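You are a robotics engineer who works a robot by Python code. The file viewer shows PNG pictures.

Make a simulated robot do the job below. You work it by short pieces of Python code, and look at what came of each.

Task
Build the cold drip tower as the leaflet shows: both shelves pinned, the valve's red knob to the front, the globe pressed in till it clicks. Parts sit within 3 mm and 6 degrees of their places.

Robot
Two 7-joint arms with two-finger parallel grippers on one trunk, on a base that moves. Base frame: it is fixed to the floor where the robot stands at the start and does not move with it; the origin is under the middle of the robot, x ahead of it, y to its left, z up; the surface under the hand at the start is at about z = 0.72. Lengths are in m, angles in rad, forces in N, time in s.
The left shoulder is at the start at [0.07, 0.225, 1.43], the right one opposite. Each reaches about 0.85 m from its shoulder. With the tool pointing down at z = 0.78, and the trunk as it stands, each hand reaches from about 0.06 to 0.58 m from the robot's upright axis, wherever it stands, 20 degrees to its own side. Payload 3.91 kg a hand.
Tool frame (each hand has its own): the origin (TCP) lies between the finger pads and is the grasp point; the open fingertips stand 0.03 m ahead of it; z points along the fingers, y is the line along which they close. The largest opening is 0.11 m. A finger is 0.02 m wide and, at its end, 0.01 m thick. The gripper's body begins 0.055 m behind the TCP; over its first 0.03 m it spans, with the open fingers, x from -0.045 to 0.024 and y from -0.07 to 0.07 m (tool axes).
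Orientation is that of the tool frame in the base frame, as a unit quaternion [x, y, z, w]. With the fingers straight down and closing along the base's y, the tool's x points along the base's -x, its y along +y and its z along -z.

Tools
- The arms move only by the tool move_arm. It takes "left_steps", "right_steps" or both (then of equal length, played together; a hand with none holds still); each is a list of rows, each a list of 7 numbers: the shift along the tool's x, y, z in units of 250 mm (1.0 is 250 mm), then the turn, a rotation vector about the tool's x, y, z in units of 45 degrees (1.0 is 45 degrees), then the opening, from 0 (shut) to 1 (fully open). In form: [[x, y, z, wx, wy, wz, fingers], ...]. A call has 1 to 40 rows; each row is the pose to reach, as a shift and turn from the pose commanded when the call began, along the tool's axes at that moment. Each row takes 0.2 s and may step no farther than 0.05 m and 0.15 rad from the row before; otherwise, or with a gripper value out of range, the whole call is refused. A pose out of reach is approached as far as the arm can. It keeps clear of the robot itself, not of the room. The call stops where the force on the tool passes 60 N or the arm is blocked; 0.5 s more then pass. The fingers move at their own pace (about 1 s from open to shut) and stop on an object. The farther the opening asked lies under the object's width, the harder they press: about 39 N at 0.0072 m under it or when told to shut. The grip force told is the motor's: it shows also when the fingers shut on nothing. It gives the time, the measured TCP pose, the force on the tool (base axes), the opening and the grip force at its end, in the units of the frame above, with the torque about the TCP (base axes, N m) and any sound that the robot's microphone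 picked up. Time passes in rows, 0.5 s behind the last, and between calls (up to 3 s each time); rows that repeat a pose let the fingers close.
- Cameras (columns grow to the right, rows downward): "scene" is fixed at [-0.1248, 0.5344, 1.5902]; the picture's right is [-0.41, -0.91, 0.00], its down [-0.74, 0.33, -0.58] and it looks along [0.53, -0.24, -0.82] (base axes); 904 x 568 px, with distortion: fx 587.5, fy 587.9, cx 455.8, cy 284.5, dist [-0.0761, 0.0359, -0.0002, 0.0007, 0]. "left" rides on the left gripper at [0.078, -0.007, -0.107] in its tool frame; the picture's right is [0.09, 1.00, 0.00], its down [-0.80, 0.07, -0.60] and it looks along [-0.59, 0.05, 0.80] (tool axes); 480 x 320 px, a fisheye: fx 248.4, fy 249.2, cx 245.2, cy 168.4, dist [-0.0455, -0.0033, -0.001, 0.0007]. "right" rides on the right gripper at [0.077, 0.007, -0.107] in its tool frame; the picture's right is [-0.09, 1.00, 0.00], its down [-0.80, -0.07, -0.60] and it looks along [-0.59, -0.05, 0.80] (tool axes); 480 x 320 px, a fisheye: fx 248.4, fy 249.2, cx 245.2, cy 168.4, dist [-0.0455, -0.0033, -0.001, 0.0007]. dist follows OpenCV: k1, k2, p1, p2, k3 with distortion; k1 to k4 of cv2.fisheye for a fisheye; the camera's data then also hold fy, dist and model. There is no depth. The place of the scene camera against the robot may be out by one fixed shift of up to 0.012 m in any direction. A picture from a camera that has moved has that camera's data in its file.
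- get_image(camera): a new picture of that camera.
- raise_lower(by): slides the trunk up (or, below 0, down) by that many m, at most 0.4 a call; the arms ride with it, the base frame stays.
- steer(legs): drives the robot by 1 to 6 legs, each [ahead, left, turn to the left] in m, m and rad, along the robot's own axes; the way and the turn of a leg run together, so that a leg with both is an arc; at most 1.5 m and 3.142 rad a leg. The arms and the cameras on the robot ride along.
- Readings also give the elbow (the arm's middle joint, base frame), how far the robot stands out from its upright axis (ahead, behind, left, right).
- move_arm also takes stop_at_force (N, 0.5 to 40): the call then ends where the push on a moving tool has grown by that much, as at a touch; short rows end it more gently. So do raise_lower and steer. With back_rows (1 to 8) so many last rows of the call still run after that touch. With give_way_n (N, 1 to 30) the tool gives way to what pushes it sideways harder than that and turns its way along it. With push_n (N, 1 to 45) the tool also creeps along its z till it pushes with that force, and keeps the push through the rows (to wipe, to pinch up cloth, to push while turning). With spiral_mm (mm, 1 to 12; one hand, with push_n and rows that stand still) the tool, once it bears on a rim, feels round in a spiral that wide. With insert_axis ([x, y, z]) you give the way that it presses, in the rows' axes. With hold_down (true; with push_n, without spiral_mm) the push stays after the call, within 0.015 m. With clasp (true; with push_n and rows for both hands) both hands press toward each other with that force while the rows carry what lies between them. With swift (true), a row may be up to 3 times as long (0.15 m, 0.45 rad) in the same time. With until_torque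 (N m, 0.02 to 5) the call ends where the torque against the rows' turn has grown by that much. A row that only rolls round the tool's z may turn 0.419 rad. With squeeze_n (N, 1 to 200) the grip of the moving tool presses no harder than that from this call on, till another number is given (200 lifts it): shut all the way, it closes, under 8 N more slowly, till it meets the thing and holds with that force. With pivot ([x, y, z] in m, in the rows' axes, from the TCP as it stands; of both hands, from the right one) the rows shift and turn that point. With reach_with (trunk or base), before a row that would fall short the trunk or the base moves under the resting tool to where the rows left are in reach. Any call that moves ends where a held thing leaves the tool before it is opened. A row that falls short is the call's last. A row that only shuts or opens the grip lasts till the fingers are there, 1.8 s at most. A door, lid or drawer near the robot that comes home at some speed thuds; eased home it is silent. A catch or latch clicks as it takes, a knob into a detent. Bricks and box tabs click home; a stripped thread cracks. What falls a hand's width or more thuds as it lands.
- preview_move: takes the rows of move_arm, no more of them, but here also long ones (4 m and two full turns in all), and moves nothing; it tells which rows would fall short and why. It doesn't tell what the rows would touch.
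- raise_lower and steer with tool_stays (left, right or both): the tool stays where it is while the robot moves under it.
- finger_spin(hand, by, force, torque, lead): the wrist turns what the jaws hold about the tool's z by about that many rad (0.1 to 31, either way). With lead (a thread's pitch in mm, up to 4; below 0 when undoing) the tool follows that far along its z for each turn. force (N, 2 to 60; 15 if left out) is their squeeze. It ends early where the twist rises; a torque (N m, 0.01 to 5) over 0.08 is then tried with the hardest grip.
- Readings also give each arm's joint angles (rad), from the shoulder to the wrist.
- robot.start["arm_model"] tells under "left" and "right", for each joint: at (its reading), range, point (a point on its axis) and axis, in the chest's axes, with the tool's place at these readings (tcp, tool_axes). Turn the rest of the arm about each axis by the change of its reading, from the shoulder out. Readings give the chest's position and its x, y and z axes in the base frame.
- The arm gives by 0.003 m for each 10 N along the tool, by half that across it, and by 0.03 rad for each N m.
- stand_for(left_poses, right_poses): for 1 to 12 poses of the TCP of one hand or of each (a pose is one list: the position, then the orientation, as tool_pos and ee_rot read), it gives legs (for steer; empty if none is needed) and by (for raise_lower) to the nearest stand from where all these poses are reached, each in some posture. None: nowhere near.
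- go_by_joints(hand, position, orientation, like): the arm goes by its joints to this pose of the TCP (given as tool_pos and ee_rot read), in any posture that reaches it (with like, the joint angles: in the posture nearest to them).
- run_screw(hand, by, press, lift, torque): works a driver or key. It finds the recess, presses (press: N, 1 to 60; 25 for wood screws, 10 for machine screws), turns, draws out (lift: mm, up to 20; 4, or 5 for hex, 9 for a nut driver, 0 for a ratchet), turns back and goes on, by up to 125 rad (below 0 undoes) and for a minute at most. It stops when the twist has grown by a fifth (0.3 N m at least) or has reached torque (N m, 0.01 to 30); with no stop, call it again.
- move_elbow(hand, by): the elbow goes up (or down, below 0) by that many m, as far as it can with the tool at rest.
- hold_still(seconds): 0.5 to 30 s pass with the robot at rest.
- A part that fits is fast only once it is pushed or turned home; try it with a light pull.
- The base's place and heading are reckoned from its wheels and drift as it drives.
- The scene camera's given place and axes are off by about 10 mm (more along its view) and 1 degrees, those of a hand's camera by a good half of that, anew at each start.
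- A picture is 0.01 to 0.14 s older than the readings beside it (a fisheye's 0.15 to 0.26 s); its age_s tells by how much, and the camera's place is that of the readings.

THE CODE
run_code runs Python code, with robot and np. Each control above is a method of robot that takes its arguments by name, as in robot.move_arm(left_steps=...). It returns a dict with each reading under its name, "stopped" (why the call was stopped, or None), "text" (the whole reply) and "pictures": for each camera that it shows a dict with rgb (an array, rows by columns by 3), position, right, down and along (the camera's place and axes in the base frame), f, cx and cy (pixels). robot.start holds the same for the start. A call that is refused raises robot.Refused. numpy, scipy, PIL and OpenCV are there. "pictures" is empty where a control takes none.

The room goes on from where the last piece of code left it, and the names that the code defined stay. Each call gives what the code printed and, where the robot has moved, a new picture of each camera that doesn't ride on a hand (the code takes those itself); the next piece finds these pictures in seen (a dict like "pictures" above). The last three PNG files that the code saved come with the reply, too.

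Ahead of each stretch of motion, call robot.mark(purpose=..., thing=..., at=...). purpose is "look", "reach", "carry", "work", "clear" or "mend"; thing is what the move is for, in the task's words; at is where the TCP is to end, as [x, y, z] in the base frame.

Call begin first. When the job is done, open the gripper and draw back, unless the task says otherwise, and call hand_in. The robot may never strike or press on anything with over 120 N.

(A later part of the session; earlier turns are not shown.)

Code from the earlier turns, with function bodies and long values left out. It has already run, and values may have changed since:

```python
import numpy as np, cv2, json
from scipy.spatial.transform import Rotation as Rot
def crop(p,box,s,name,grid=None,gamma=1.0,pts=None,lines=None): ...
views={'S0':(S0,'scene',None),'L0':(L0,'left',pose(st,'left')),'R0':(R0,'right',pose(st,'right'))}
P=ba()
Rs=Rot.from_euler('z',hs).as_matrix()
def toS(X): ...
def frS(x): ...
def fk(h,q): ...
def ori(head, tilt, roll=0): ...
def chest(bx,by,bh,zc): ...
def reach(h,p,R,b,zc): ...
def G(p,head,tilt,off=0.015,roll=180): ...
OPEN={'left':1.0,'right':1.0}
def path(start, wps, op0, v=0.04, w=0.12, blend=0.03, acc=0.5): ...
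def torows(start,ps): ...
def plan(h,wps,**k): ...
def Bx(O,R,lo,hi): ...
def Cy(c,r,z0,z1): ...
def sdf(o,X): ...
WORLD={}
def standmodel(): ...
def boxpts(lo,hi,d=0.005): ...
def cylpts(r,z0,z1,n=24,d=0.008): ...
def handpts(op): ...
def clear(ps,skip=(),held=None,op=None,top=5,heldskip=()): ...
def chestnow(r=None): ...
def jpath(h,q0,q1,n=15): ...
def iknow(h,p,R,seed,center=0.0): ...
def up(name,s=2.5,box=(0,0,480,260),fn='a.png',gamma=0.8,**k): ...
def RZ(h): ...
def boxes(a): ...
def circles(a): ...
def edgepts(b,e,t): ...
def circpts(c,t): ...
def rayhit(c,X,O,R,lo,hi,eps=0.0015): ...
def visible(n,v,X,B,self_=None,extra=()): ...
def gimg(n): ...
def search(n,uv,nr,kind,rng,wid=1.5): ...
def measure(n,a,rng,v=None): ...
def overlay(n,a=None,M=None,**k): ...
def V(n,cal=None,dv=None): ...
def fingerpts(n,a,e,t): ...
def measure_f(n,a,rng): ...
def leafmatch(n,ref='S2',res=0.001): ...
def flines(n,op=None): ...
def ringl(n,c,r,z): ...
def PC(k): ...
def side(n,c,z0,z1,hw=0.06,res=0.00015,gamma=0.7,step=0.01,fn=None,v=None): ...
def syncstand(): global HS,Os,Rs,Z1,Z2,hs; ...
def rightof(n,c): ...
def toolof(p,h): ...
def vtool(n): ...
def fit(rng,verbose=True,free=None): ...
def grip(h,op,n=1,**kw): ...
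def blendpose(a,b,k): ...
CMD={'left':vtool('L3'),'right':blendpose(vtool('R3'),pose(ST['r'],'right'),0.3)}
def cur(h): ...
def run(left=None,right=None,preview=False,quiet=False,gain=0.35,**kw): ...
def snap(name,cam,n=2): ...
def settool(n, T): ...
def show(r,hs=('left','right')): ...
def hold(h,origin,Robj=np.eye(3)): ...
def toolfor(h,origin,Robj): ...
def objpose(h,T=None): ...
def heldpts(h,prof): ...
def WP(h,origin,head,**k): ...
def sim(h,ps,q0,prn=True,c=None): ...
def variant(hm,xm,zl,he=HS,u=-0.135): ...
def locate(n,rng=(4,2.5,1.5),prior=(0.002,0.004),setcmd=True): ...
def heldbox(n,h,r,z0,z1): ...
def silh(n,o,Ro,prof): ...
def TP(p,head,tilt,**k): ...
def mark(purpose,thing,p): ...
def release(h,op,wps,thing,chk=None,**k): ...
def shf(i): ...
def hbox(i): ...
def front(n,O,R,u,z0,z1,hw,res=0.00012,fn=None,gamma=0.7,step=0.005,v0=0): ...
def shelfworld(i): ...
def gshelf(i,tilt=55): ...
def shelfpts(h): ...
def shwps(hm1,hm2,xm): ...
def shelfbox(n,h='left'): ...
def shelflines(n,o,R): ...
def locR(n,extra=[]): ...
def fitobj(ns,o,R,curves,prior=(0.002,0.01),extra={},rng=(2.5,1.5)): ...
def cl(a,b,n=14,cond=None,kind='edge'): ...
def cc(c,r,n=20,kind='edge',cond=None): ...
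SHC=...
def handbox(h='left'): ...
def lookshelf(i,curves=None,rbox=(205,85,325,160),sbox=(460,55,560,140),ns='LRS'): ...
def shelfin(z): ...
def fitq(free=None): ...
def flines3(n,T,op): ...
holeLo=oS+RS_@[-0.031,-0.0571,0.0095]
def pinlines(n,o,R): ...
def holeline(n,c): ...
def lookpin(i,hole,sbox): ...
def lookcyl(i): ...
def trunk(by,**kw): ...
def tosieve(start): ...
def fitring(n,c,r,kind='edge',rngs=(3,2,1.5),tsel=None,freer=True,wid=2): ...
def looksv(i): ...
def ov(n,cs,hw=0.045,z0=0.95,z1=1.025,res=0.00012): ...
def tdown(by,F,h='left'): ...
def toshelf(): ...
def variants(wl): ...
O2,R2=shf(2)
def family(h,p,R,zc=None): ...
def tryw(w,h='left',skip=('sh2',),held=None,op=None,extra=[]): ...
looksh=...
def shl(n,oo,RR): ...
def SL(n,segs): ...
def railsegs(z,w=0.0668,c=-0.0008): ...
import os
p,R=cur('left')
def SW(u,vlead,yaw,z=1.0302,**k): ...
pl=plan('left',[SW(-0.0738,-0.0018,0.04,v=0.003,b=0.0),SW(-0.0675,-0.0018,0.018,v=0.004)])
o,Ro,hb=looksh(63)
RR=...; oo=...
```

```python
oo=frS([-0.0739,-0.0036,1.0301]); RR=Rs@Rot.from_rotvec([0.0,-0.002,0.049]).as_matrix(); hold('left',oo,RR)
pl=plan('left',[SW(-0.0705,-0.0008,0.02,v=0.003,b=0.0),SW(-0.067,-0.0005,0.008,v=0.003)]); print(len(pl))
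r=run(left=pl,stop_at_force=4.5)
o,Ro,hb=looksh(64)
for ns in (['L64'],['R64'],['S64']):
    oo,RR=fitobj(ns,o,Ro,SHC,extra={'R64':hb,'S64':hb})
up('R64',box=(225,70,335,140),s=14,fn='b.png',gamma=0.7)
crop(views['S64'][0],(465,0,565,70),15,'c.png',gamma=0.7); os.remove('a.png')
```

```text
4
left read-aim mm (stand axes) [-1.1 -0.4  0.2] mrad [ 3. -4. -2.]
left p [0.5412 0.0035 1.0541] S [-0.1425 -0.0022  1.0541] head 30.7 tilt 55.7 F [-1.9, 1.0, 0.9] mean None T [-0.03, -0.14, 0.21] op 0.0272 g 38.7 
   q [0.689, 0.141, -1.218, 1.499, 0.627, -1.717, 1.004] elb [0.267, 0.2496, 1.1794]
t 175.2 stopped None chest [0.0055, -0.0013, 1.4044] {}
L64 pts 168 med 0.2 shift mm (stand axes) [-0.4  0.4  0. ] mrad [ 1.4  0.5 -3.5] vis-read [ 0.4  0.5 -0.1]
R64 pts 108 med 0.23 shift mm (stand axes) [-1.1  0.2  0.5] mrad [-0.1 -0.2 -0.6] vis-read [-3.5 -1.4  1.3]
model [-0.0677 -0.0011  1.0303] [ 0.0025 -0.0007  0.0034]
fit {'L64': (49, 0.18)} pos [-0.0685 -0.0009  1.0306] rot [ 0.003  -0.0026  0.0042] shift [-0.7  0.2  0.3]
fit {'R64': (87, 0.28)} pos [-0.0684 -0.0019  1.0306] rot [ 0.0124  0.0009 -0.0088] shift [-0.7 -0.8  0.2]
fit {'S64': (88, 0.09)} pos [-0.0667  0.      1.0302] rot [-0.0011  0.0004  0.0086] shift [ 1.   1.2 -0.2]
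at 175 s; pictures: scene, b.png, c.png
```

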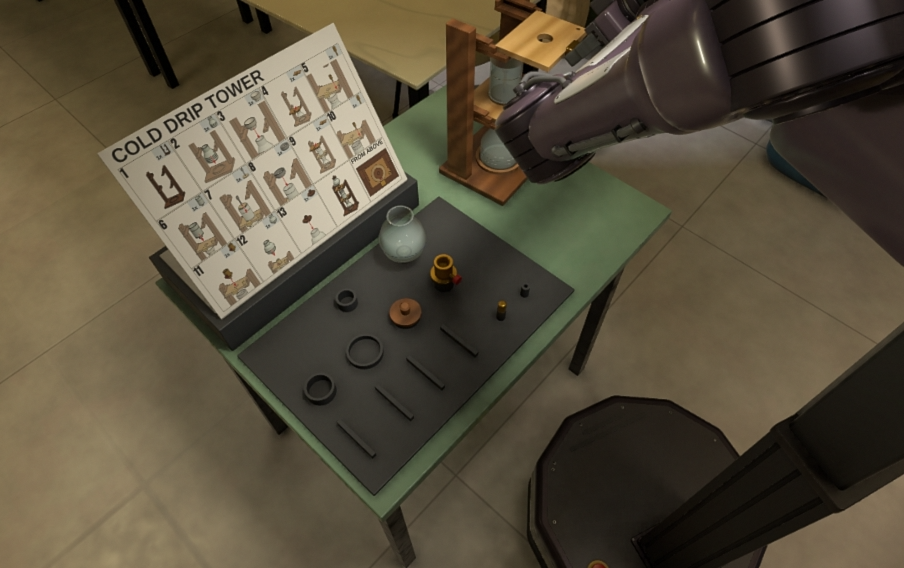

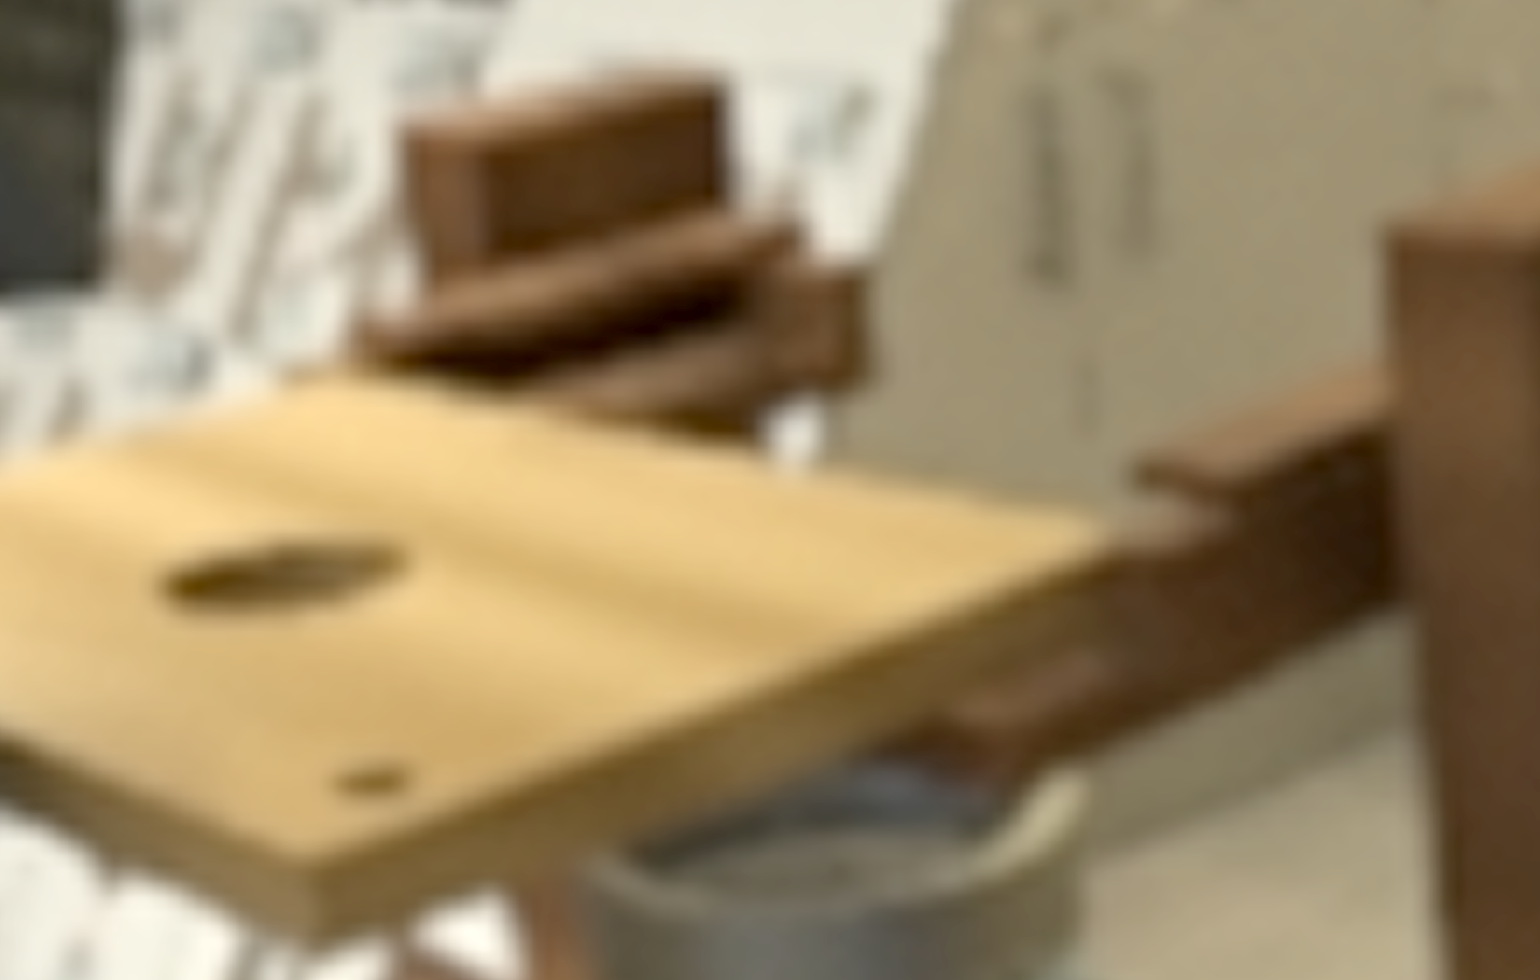

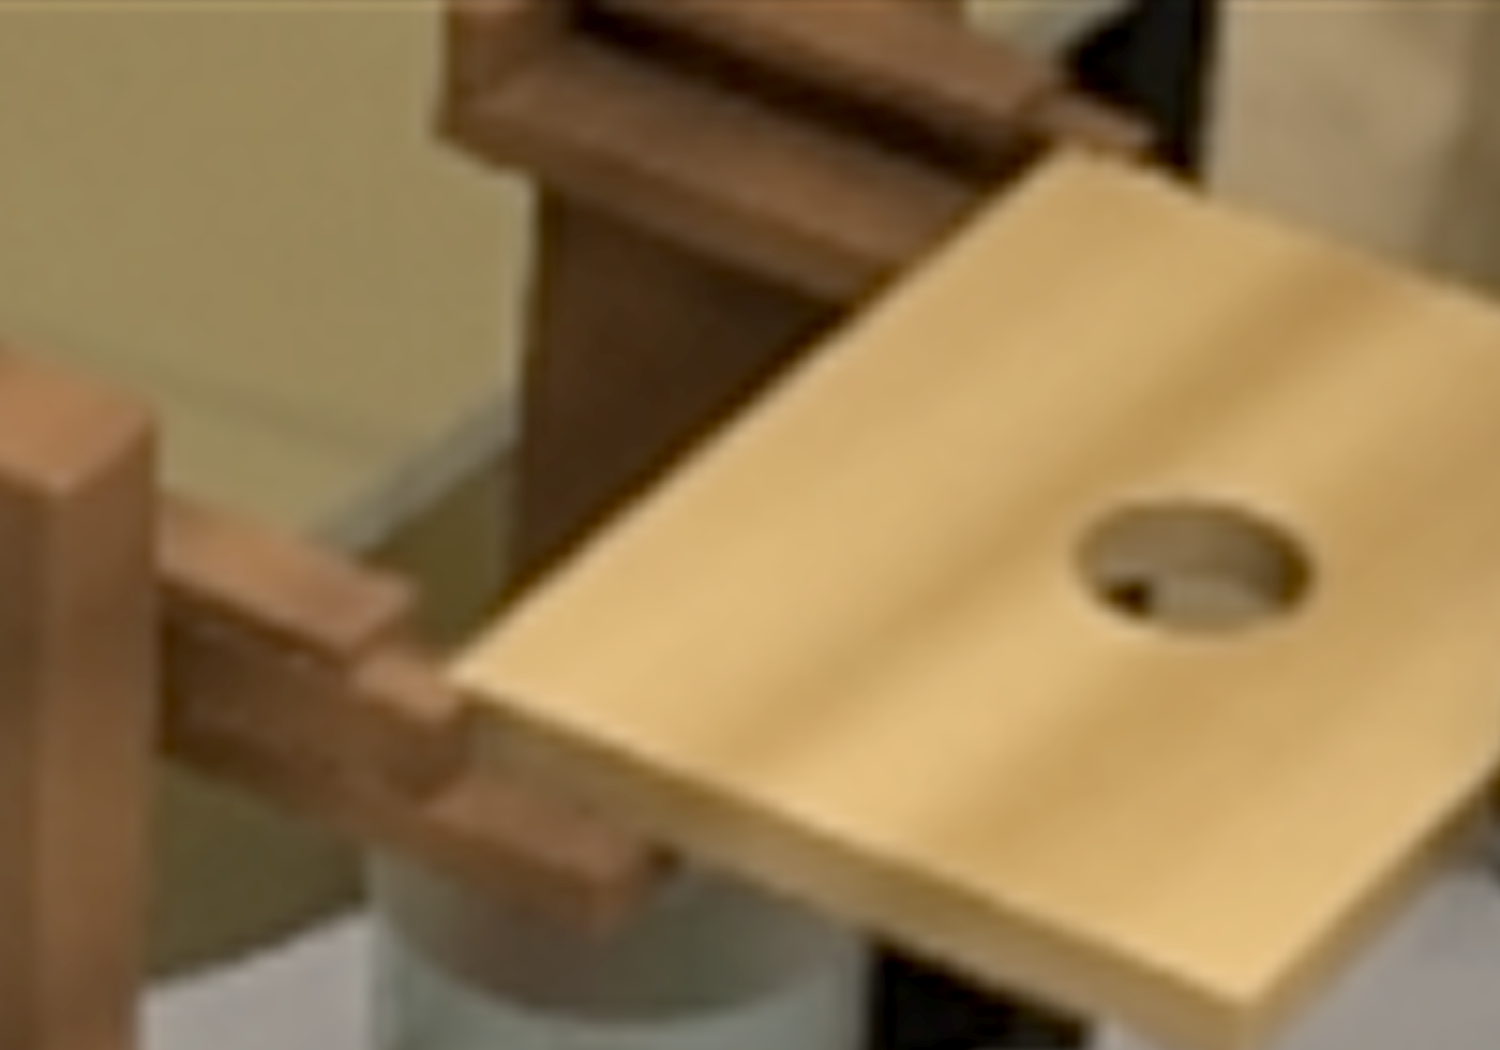

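```python
oo=frS([-0.068,-0.0009,1.0304]); RR=Rs@Rot.from_rotvec([0.002,-0.002,0.004]).as_matrix(); hold('left',oo,RR)
p,R=cur('left'); CMD['left']=(p+Rs@[0.0004,-0.0003,-0.0002],Rot.from_rotvec(Rs@[0.0,0.003,-0.005]).as_matrix()@R)
pl=plan('left',[SW(-0.060,0.0,0.0,z=1.0302,v=0.004,b=0.0),SW(0.004,0.0,0.0,z=1.0302,v=0.006)]); print(len(pl))
r=run(left=pl,stop_at_force=4.5,give_way_n=2.0)
o,Ro,hb=looksh(65)
for ns in (['L65'],['R65'],['S65']):
    oo,RR=fitobj(ns,o,Ro,SHC,extra={'R65':hb,'S65':hb})
up('R65',box=(215,70,335,140),s=12,fn='b.png',gamma=0.7)
crop(views['S65'][0],(465,0,565,70),15,'c.png',gamma=0.7); os.remove('a.png')
```

```text
13
left read-aim mm (stand axes) [-44.1  -0.9   0. ] mrad [  1.  -0. -12.]
left p [0.5655 0.0181 1.054 ] S [-0.1142 -0.0014  1.054 ] head 29.4 tilt 55.9 F [0.6, -0.4, -0.1] mean None T [-0.06, -0.04, 0.13] op 0.0272 g 38.8 
   q [0.665, 0.138, -1.127, 1.464, 0.595, -1.663, 0.937] elb [0.2615, 0.25, 1.1745]
t 177.2 stopped stopped in row 7 (left hand): the force on the tool changed by as much as was asked; the commanded pose now lies on the row's line, as far along as the tool got chest [0.0057, -0.002, 1.4042] {'stopped in row 7 (left hand)': "the force on the tool changed by as much as was asked; the commanded pose now lies on the row's line, as far along as the tool got"}
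L65 pts 139 med 0.17 shift mm (stand axes) [-0.   0.5 -0.2] mrad [ 0.3 -0.2  3.5] vis-read [ 0.1  0.6 -0.1]
R65 pts 95 med 0.23 shift mm (stand axes) [ 0.2 -0.4 -0.8] mrad [ 0.1  1.4 -2.3] vis-read [-2.9 -1.6  0.7]
model [-0.0399 -0.0008  1.0302] [ 0.0016 -0.0002 -0.0077]
fit {'L65': (47, 0.19)} pos [-0.0404 -0.0009  1.0305] rot [ 0.0016 -0.002  -0.0062] shift [-0.5 -0.   0.3]
fit {'R65': (82, 0.24)} pos [-0.0399 -0.0016  1.0299] rot [ 0.0035 -0.0057 -0.016 ] shift [-0.  -0.8 -0.3]
fit {'S65': (76, 0.14)} pos [-0.0391 -0.0002  1.0296] rot [-0.0026  0.0051 -0.0025] shift [ 0.8  0.7 -0.5]
at 177 s; pictures: scene, b.png, c.png
```

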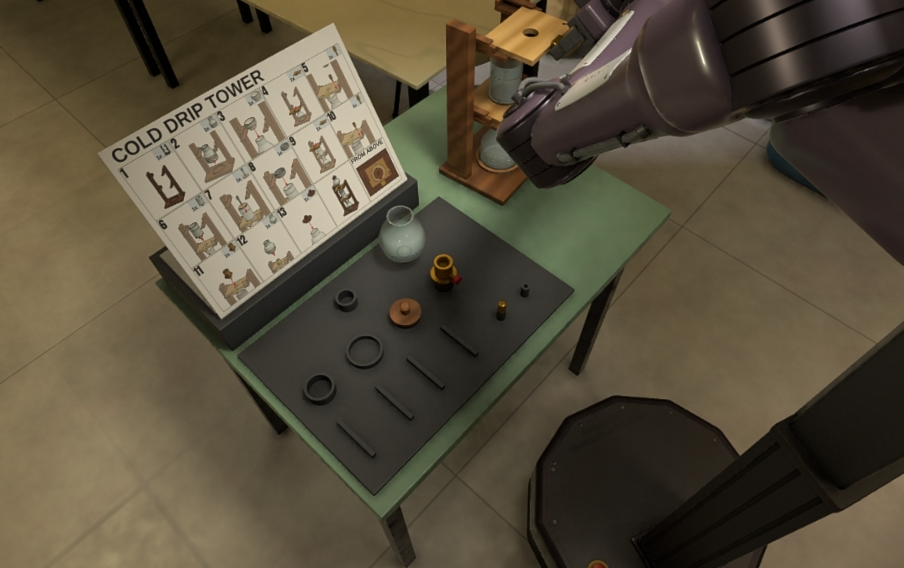

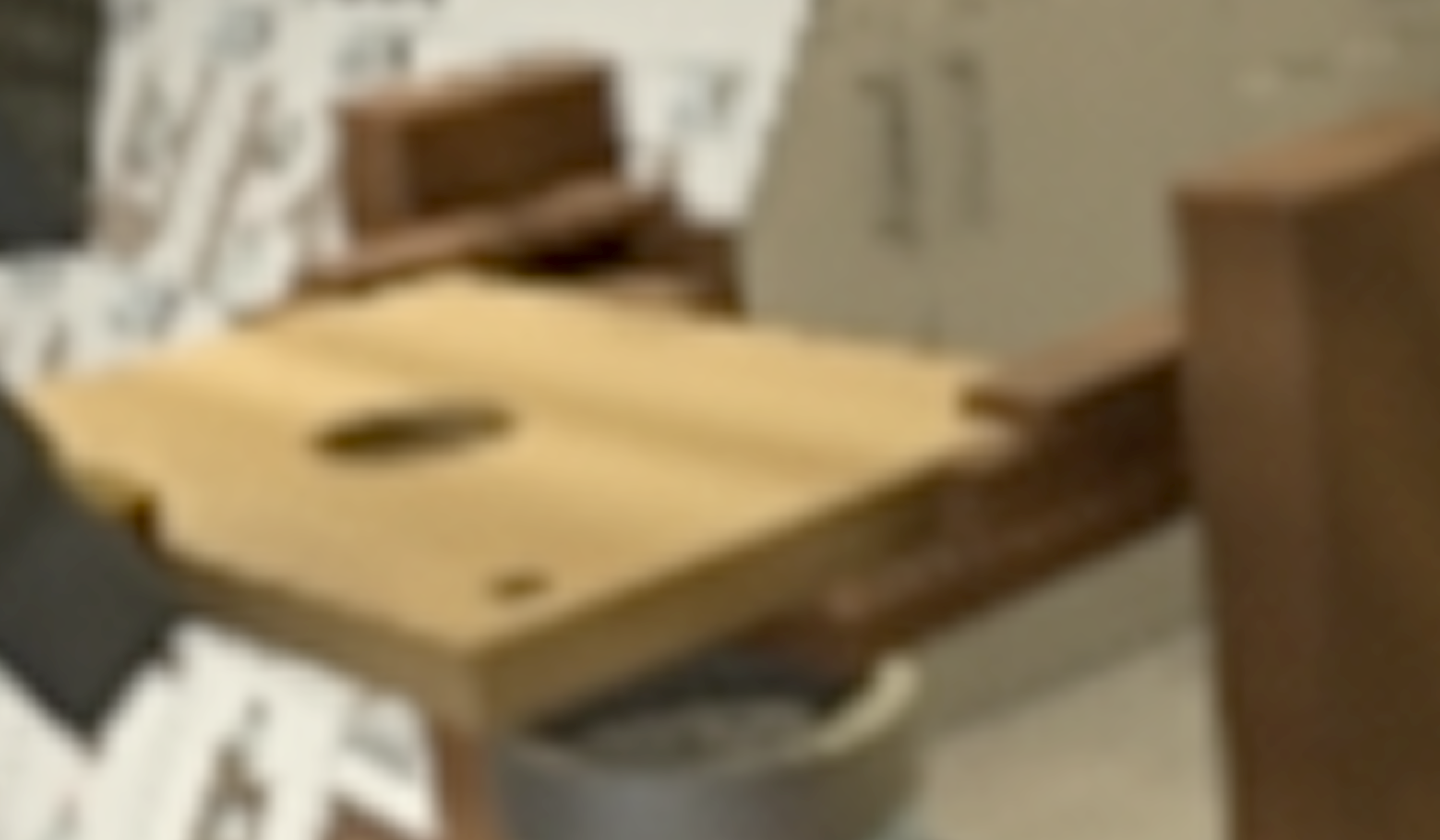

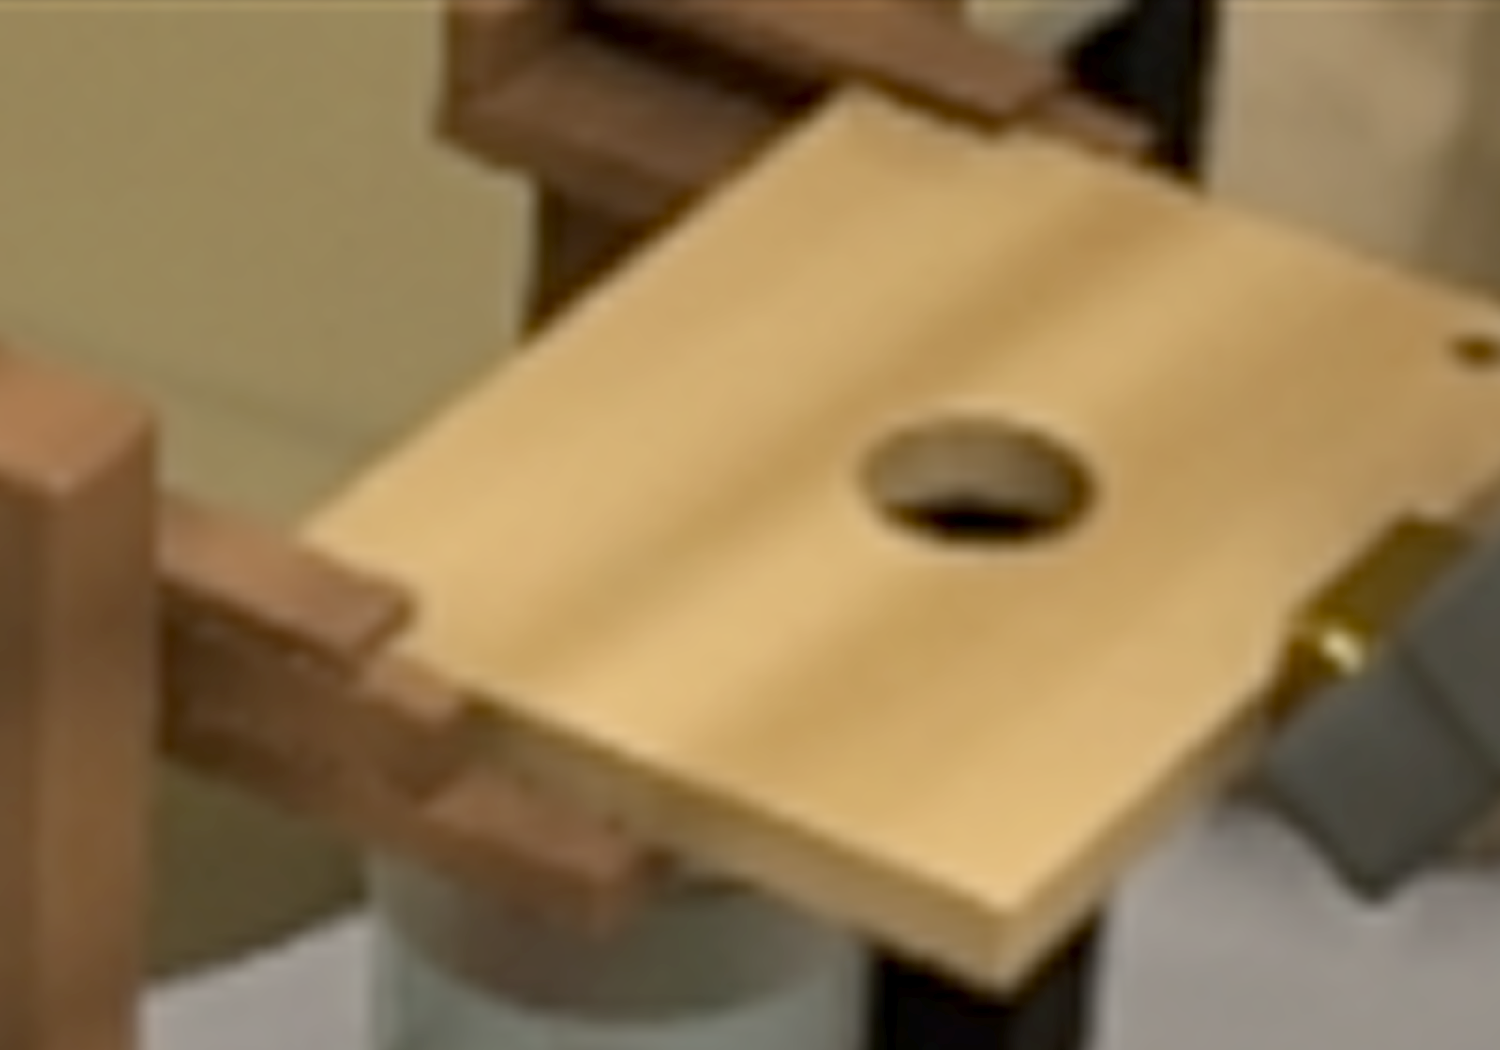

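```python
oo=frS([-0.040,-0.0009,1.0303]); RR=Rs@Rot.from_rotvec([0.001,-0.001,-0.0065]).as_matrix(); hold('left',oo,RR)
p,R=cur('left'); CMD['left']=(p,Rot.from_rotvec(Rs@[0.0,0.0,-0.004]).as_matrix()@R)
pl=plan('left',[SW(-0.036,0.0002,0.001,z=1.0303,v=0.004,b=0.0),SW(0.005,0.0004,0.001,z=1.0303,v=0.005)]); print(len(pl))
r=run(left=pl,stop_at_force=4.5,give_way_n=1.5)
o,Ro,hb=looksh(66)
for ns in (['L66'],['R66'],['S66']):
    oo,RR=fitobj(ns,o,Ro,SHC,extra={'R66':hb,'S66':hb})
up('R66',box=(215,70,335,140),s=12,fn='b.png',gamma=0.7)
crop(views['S66'][0],(465,0,565,70),15,'c.png',gamma=0.7); os.remove('a.png')
```

```text
10
left read-aim mm (stand axes) [-25.2   0.4   0.6] mrad [ 0.  0. -3.]
left p [0.5821 0.0294 1.0546] S [-0.0942  0.0003  1.0546] head 29.9 tilt 56.0 F [1.3, -0.6, 0.0] mean None T [-0.08, 0.0, -0.12] op 0.0272 g 39.0 
   q [0.66, 0.126, -1.07, 1.424, 0.576, -1.63, 0.906] elb [0.2628, 0.244, 1.1739]
t 178.8 stopped stopped in row 6 (left hand): the force on the tool changed by as much as was asked; the commanded pose now lies on the row's line, as far along as the tool got chest [0.0058, -0.0021, 1.4042] {'stopped in row 6 (left hand)': "the force on the tool changed by as much as was asked; the commanded pose now lies on the row's line, as far along as the tool got"}
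L66 pts 136 med 0.18 shift mm (stand axes) [ 0.4 -0.6 -0.1] mrad [-0.3  1.2  0.5] vis-read [ 0.3 -0.5 -0.1]
R66 pts 86 med 0.26 shift mm (stand axes) [ 0.1  0.1 -0.2] mrad [-0.6  0.9  0.2] vis-read [-2.2 -1.3  0.7]
model [-0.0199  0.0001  1.0307] [-0.0003  0.0016 -0.0011]
fit {'L66': (43, 0.17)} pos [-0.0205  0.0001  1.031 ] rot [0.0024 0.0009 0.0045] shift [-0.6 -0.   0.3]
fit {'R66': (79, 0.25)} pos [-0.0198 -0.0006  1.0297] rot [-0.0008 -0.0054 -0.0055] shift [ 0.1 -0.8 -1. ]
fit {'S66': (69, 0.11)} pos [-0.0198  0.0011  1.0296] rot [-0.0018  0.008   0.0041] shift [ 0.1  1.  -1.1]
at 179 s; pictures: scene, b.png, c.png
```

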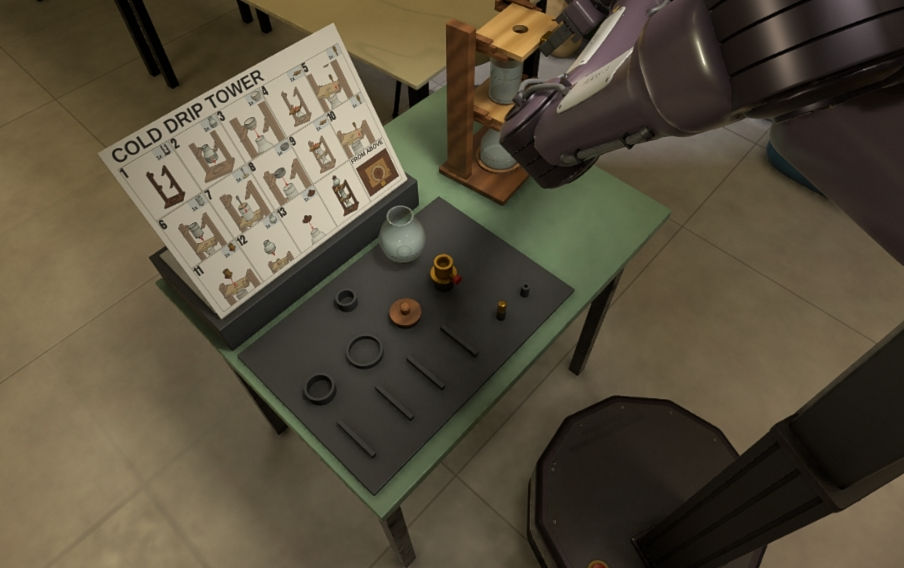

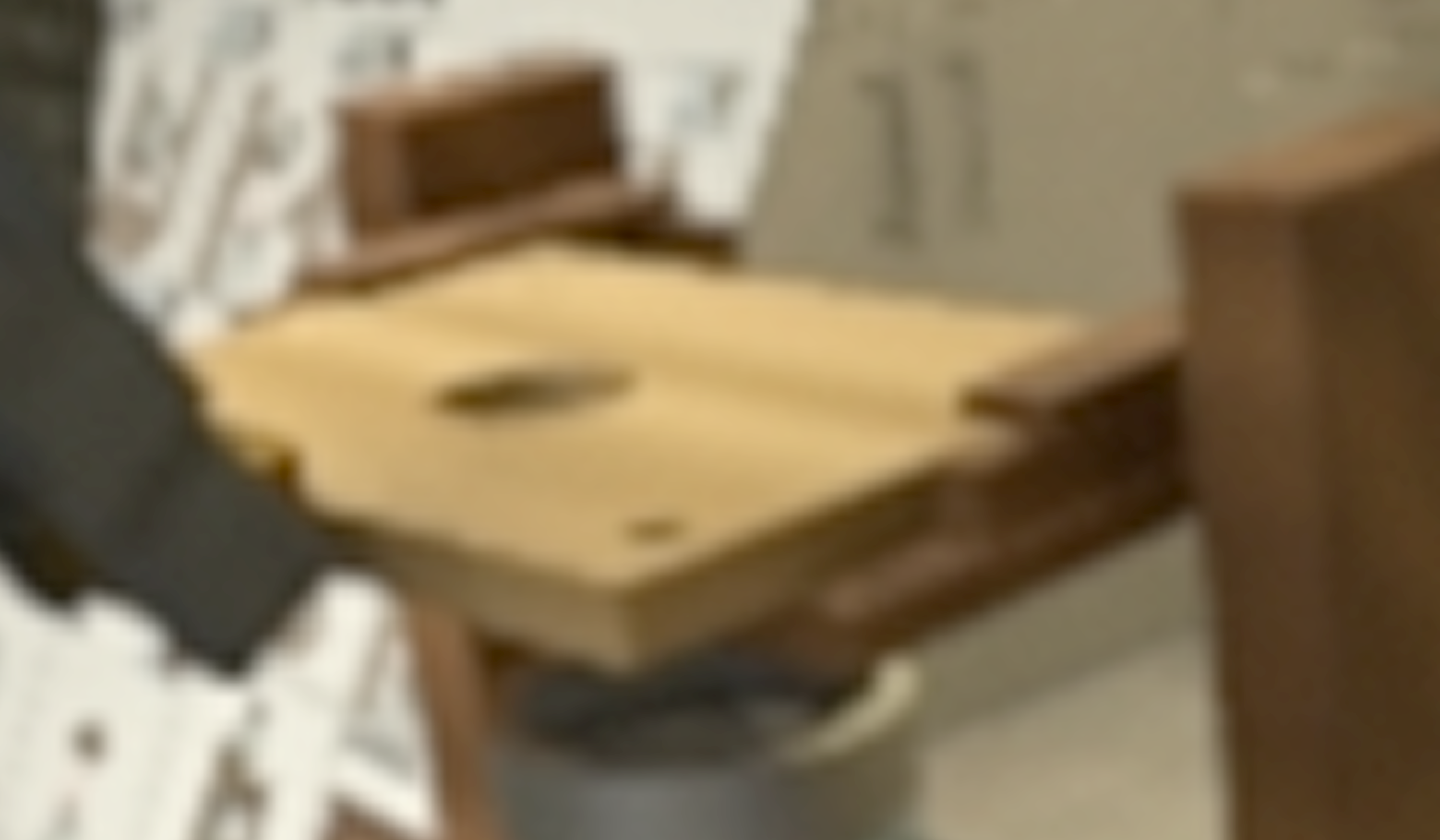

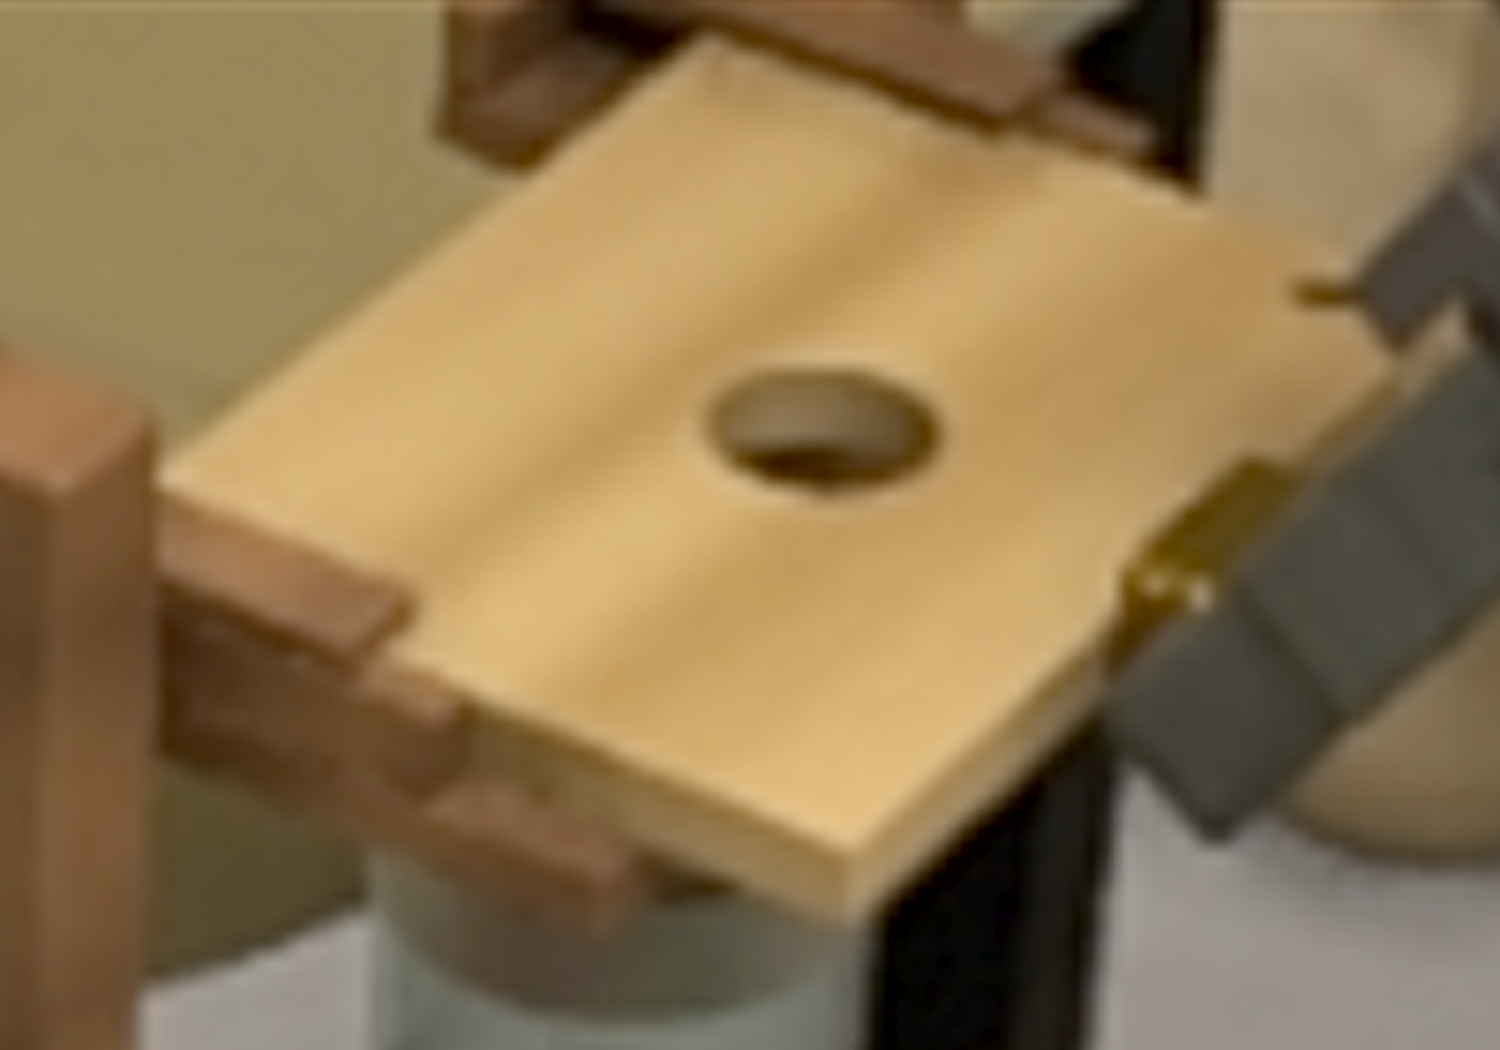

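```python
oo=frS([-0.020,0.0001,1.0307]); RR=Rs@Rot.from_rotvec([0.0,0.001,0.002]).as_matrix(); hold('left',oo,RR)
p,R=cur('left'); CMD['left']=(p+Rs@[0,0.0002,0],Rot.from_rotvec(Rs@[0.002,0.0,0.003]).as_matrix()@R)
pl=plan('left',[SW(-0.016,-0.0002,0.001,z=1.0305,v=0.004,b=0.0),SW(0.005,-0.0002,0.001,z=1.0305,v=0.005)]); print(len(pl))
r=run(left=pl,stop_at_force=5.5,give_way_n=1.5)
o,Ro,hb=looksh(67)
for ns in (['L67'],['R67'],['S67']):
    oo,RR=fitobj(ns,o,Ro,SHC,extra={'R67':hb,'S67':hb})
up('R67',box=(215,70,335,140),s=12,fn='b.png',gamma=0.7)
crop(views['S67'][0],(465,0,565,70),15,'c.png',gamma=0.7); os.remove('a.png')
```

```text
6
left read-aim mm (stand axes) [-4.   0.1  1.1] mrad [ 3.  2. -6.]
left p [0.601  0.0392 1.0553] S [-0.0729 -0.0004  1.0553] head 29.8 tilt 56.2 F [-5.0, -2.1, 0.6] mean None T [-0.14, 0.06, -0.05] op 0.0272 g 39.1 
   q [0.656, 0.105, -0.995, 1.365, 0.543, -1.581, 0.864] elb [0.2602, 0.2394, 1.1759]
t 180.5 stopped None chest [0.0061, -0.0026, 1.4062] {}
L67 pts 146 med 0.18 shift mm (stand axes) [-0.3 -0.2 -1.7] mrad [-1.  -0.8  1.9] vis-read [-0.  -0.3 -1.8]
R67 pts 80 med 0.23 shift mm (stand axes) [-0.8  0.5  0.9] mrad [-0.4 -0.2  0.4] vis-read [-3.2  0.  -0.3]
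model [ 0.0009 -0.0007  1.0297] [ 0.0016  0.0011 -0.0028]
fit {'L67': (46, 0.26)} pos [ 0.0006 -0.0006  1.0299] rot [0.0068 0.0012 0.0066] shift [-0.4  0.1  0.2]
fit {'R67': (70, 0.19)} pos [ 0.0011 -0.001   1.0295] rot [-0.0043 -0.0035 -0.0027] shift [ 0.1 -0.3 -0.2]
fit {'S67': (58, 0.09)} pos [0.002  0.0001 1.0294] rot [-0.      0.0086 -0.0027] shift [ 1.1  0.8 -0.3]
at 181 s; pictures: scene, b.png, c.png
```

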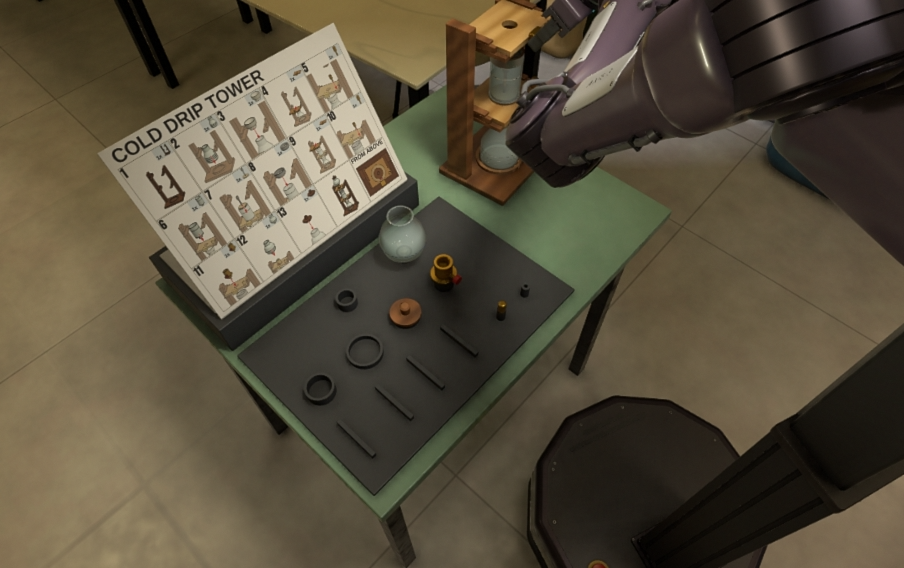

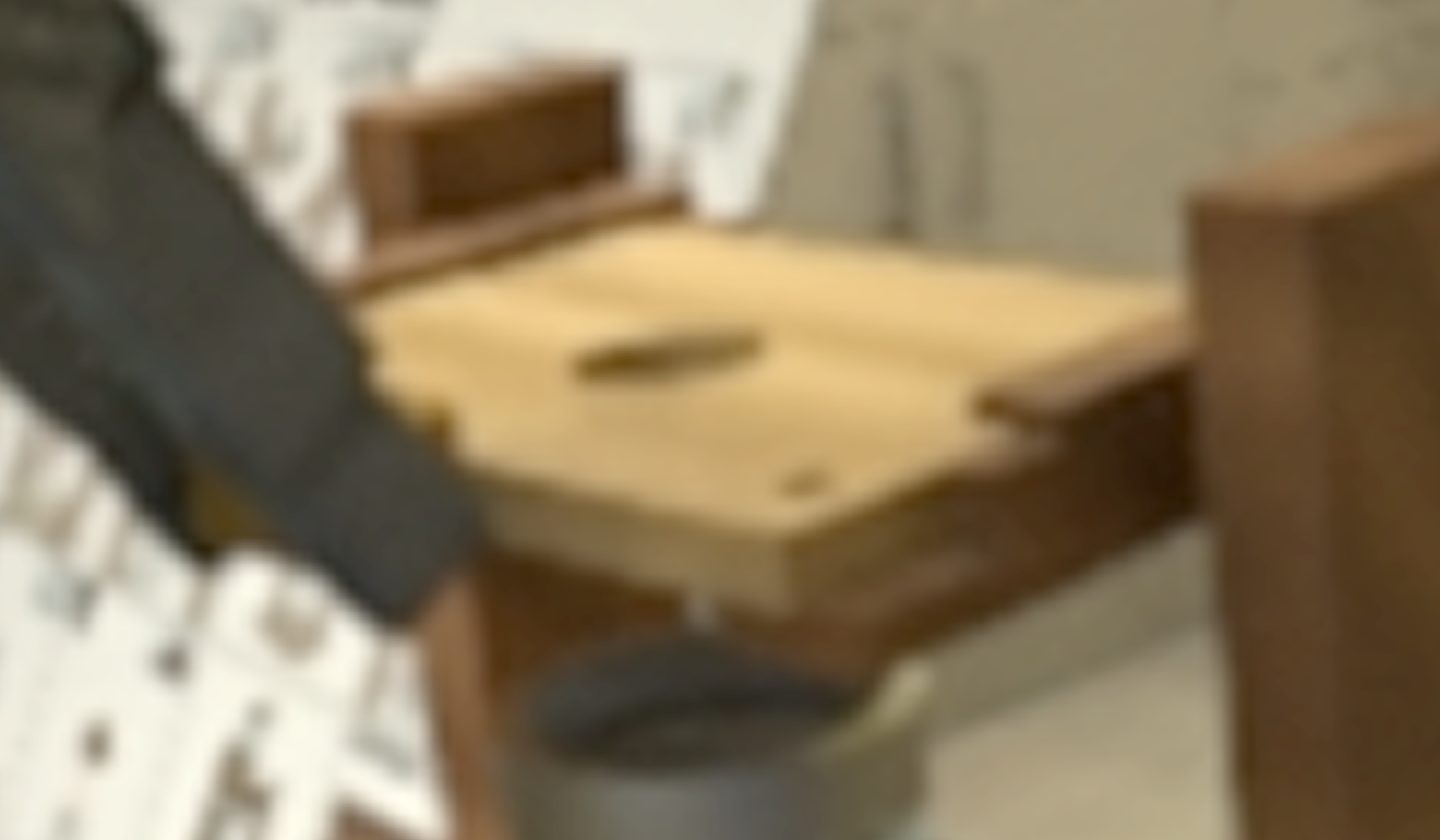

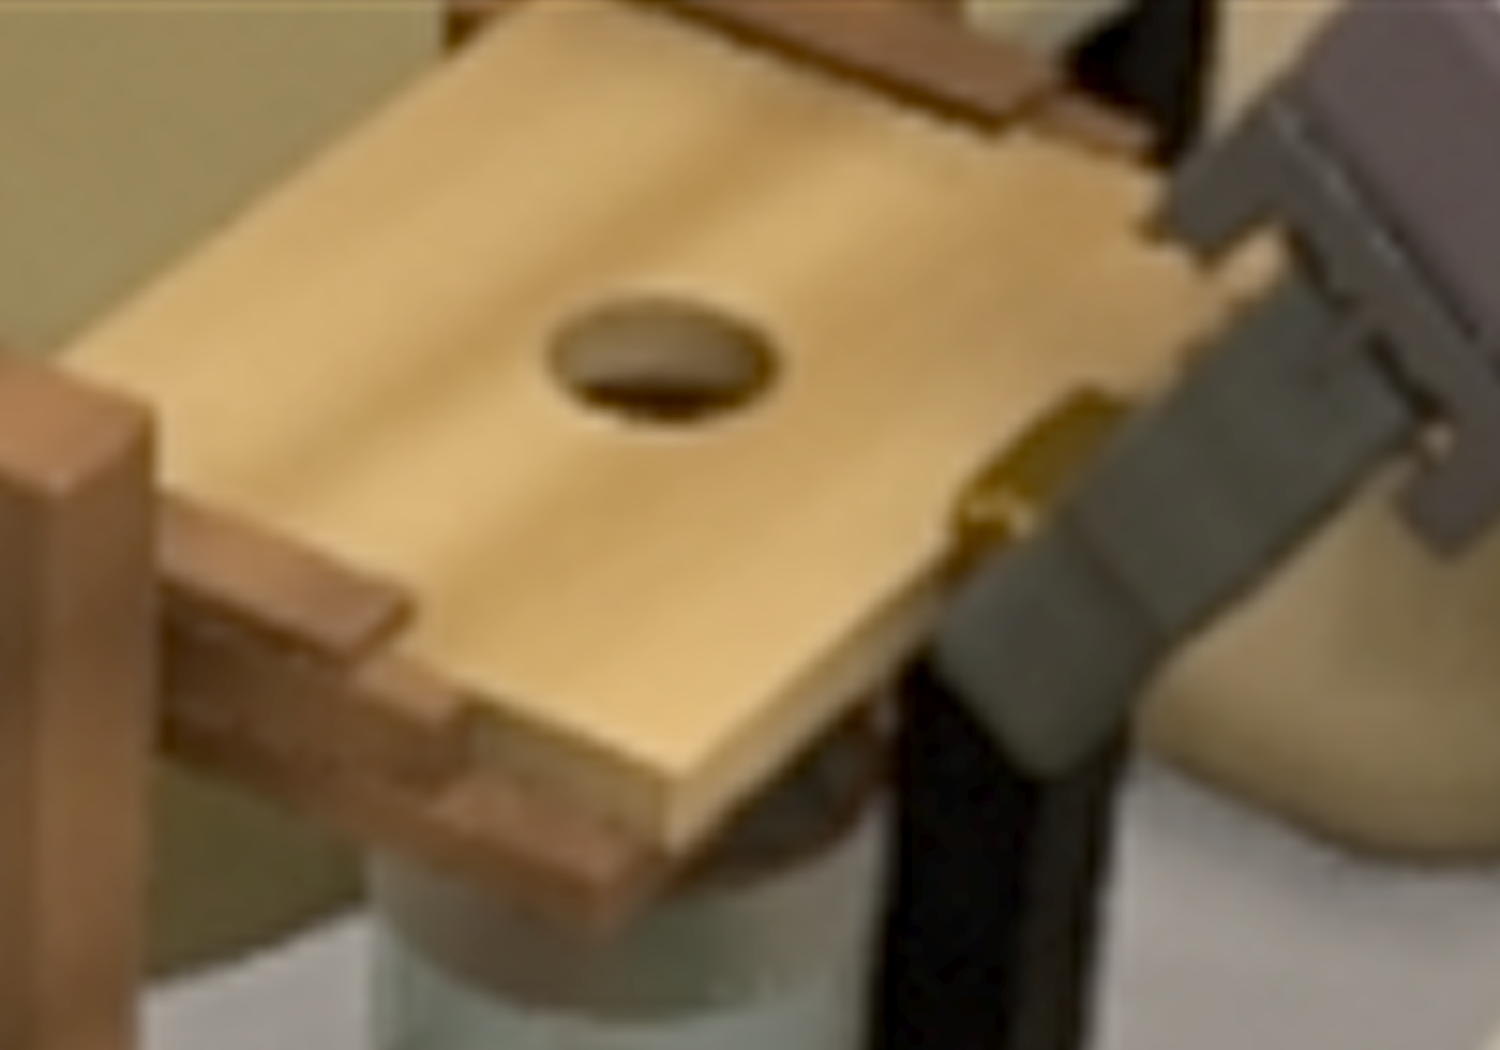

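```python
WORLD.pop('sh2'); WORLD['shelfHi']=shelfin(1.0295); WORLD['feet2']=[Bx(O2,R2,(-0.04,-0.045,0.726),(0.05,0.045,0.7406))]
pb=np.array([*P['pinB'][:2],0.769]); HP_=5
gP,gPR=G(pb,HP_,45,off=0.02); preP=gP-0.04*gPR[:,2]+[0,0,0.005]
p0,R0=cur('left')
Wp=[dict(p=p0+Rs@[-0.05,0,0.02],b=0.03),TP([0.46,0.10,1.05],0,52,b=0.07,op=0.3),TP([0.31,0.235,0.89],HP_,46,b=0.06),dict(p=preP,R=gPR)]
OPEN['left']=0.4; pl=tryw(Wp,skip=(),extra=[(gP,gPR,0.3)]); run(left=pl,preview=True); OPEN['left']=0.0
holeHi=frS([-0.0297,-0.057,1.0393]); print(holeLo,toS(holeLo))
for hd in (-15,0,10):
    print(hd); g=G(holeHi+[0,0,0.016],hd,45,off=0.02); family('left',*g); clear([(g[0],g[1],0.2)],top=4)
```

```text
16 margin [0.78 0.52 1.44 0.37 0.69 0.31 2.08] err 0.0002 end [-0.36  0.79 -1.02  1.67  0.78 -0.41  0.82] elb [0.002 0.422 1.196]
clear: fing/shelfHi 8@0, fing/rail2 30@0, fing/pinB 31@15, fing/sieveIn 61@0
16 rows: every row is in reach
[0.6662 0.0105 0.8939] [-0.0301 -0.0573  0.8939]
-15
   [ 0.32 -0.37 -0.18  1.42  0.4  -0.97 -0.51] 0.03 [0.177 0.108 1.148]
   [ 0.32 -0.37 -0.18  1.42  0.4  -0.97 -0.51] 0.03 [0.177 0.108 1.148]
   [ 0.32 -0.33 -0.22  1.43  0.37 -0.98 -0.44] 0.07 [0.178 0.118 1.145]
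   [ 0.43  0.04 -0.5   1.44 -0.07 -1.04  0.37] 0.44 [0.213 0.223 1.142]
   [ 0.6   0.23 -0.72  1.43 -0.36 -0.99  0.88] 0.63 [0.25  0.277 1.172]
   [ 0.62  0.25 -0.75  1.43 -0.38 -0.98  0.93] 0.65 [0.253 0.281 1.176]
   [ 0.69  0.3  -0.84  1.42 -0.45 -0.94  1.09] 0.7 [0.267 0.295 1.192]
   [ 0.97  0.41 -1.22  1.4  -0.58 -0.8   1.55] 0.81 [0.309 0.323 1.255]
clear: fing/shelfHi 2@0, fing/rail2 9@0, fing/posts 32@0, body/shelfHi 42@0
0
   [ 0.38 -0.37 -0.34  1.32  0.76 -0.87 -0.43] 0.03 [0.191 0.105 1.156]
   [ 0.38 -0.37 -0.35  1.32  0.76 -0.87 -0.43] 0.03 [0.191 0.106 1.156]
   [ 0.41 -0.22 -0.49  1.33  0.68 -0.98 -0.18] 0.18 [0.203 0.145 1.147]
   [ 0.51  0.04 -0.73  1.38  0.35 -1.12  0.4 ] 0.44 [0.232 0.218 1.153]
   [ 0.58  0.13 -0.81  1.39  0.16 -1.15  0.67] 0.53 [0.246 0.243 1.164]
   [ 0.65  0.2  -0.89  1.39 -0.06 -1.16  0.96] 0.6 [0.262 0.264 1.179]
   [ 0.84  0.29 -1.07  1.37 -0.42 -1.11  1.47] 0.69 [0.296 0.288 1.219]
   [ 0.97  0.31 -1.21  1.35 -0.58 -1.05  1.73] 0.71 [0.315 0.294 1.248]
clear: fing/shelfHi 2@0, fing/rail2 11@0, fing/posts 37@0, body/shelfHi 43@0
10
   [ 0.46 -0.37 -0.44  1.2   0.95 -0.84 -0.31] 0.03 [0.209 0.103 1.166]
   [ 0.46 -0.37 -0.44  1.2   0.95 -0.84 -0.31] 0.03 [0.209 0.104 1.166]
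   [ 0.46 -0.36 -0.45  1.2   0.95 -0.85 -0.3 ] 0.04 [0.21  0.106 1.166]
   [ 1.81 -0.2  -2.52  1.24 -0.78 -0.27 -2.97] 0.03 [0.359 0.147 1.46 ]
   [ 0.59 -0.02 -0.85  1.27  0.64 -1.18  0.37] 0.38 [0.249 0.2   1.165]
   [ 1.57  0.05 -2.05  1.2  -0.94 -0.6   2.9 ] 0.1 [0.372 0.216 1.397]
   [ 1.28  0.18 -1.58  1.2  -0.92 -0.93  2.46] 0.54 [0.357 0.255 1.32 ]
   [ 0.88  0.22 -1.11  1.3  -0.42 -1.23  1.63] 0.62 [0.306 0.268 1.225]
   [ 0.92  0.22 -1.14  1.29 -0.5  -1.22  1.72] 0.62 [0.312 0.269 1.233]
   [ 1.01  0.23 -1.24  1.26 -0.68 -1.16  1.96] 0.63 [0.326 0.269 1.255]
clear: fing/shelfHi 2@0, fing/rail2 12@0, fing/posts 39@0, body/shelfHi 44@0
at 181 s; pictures: scene
```

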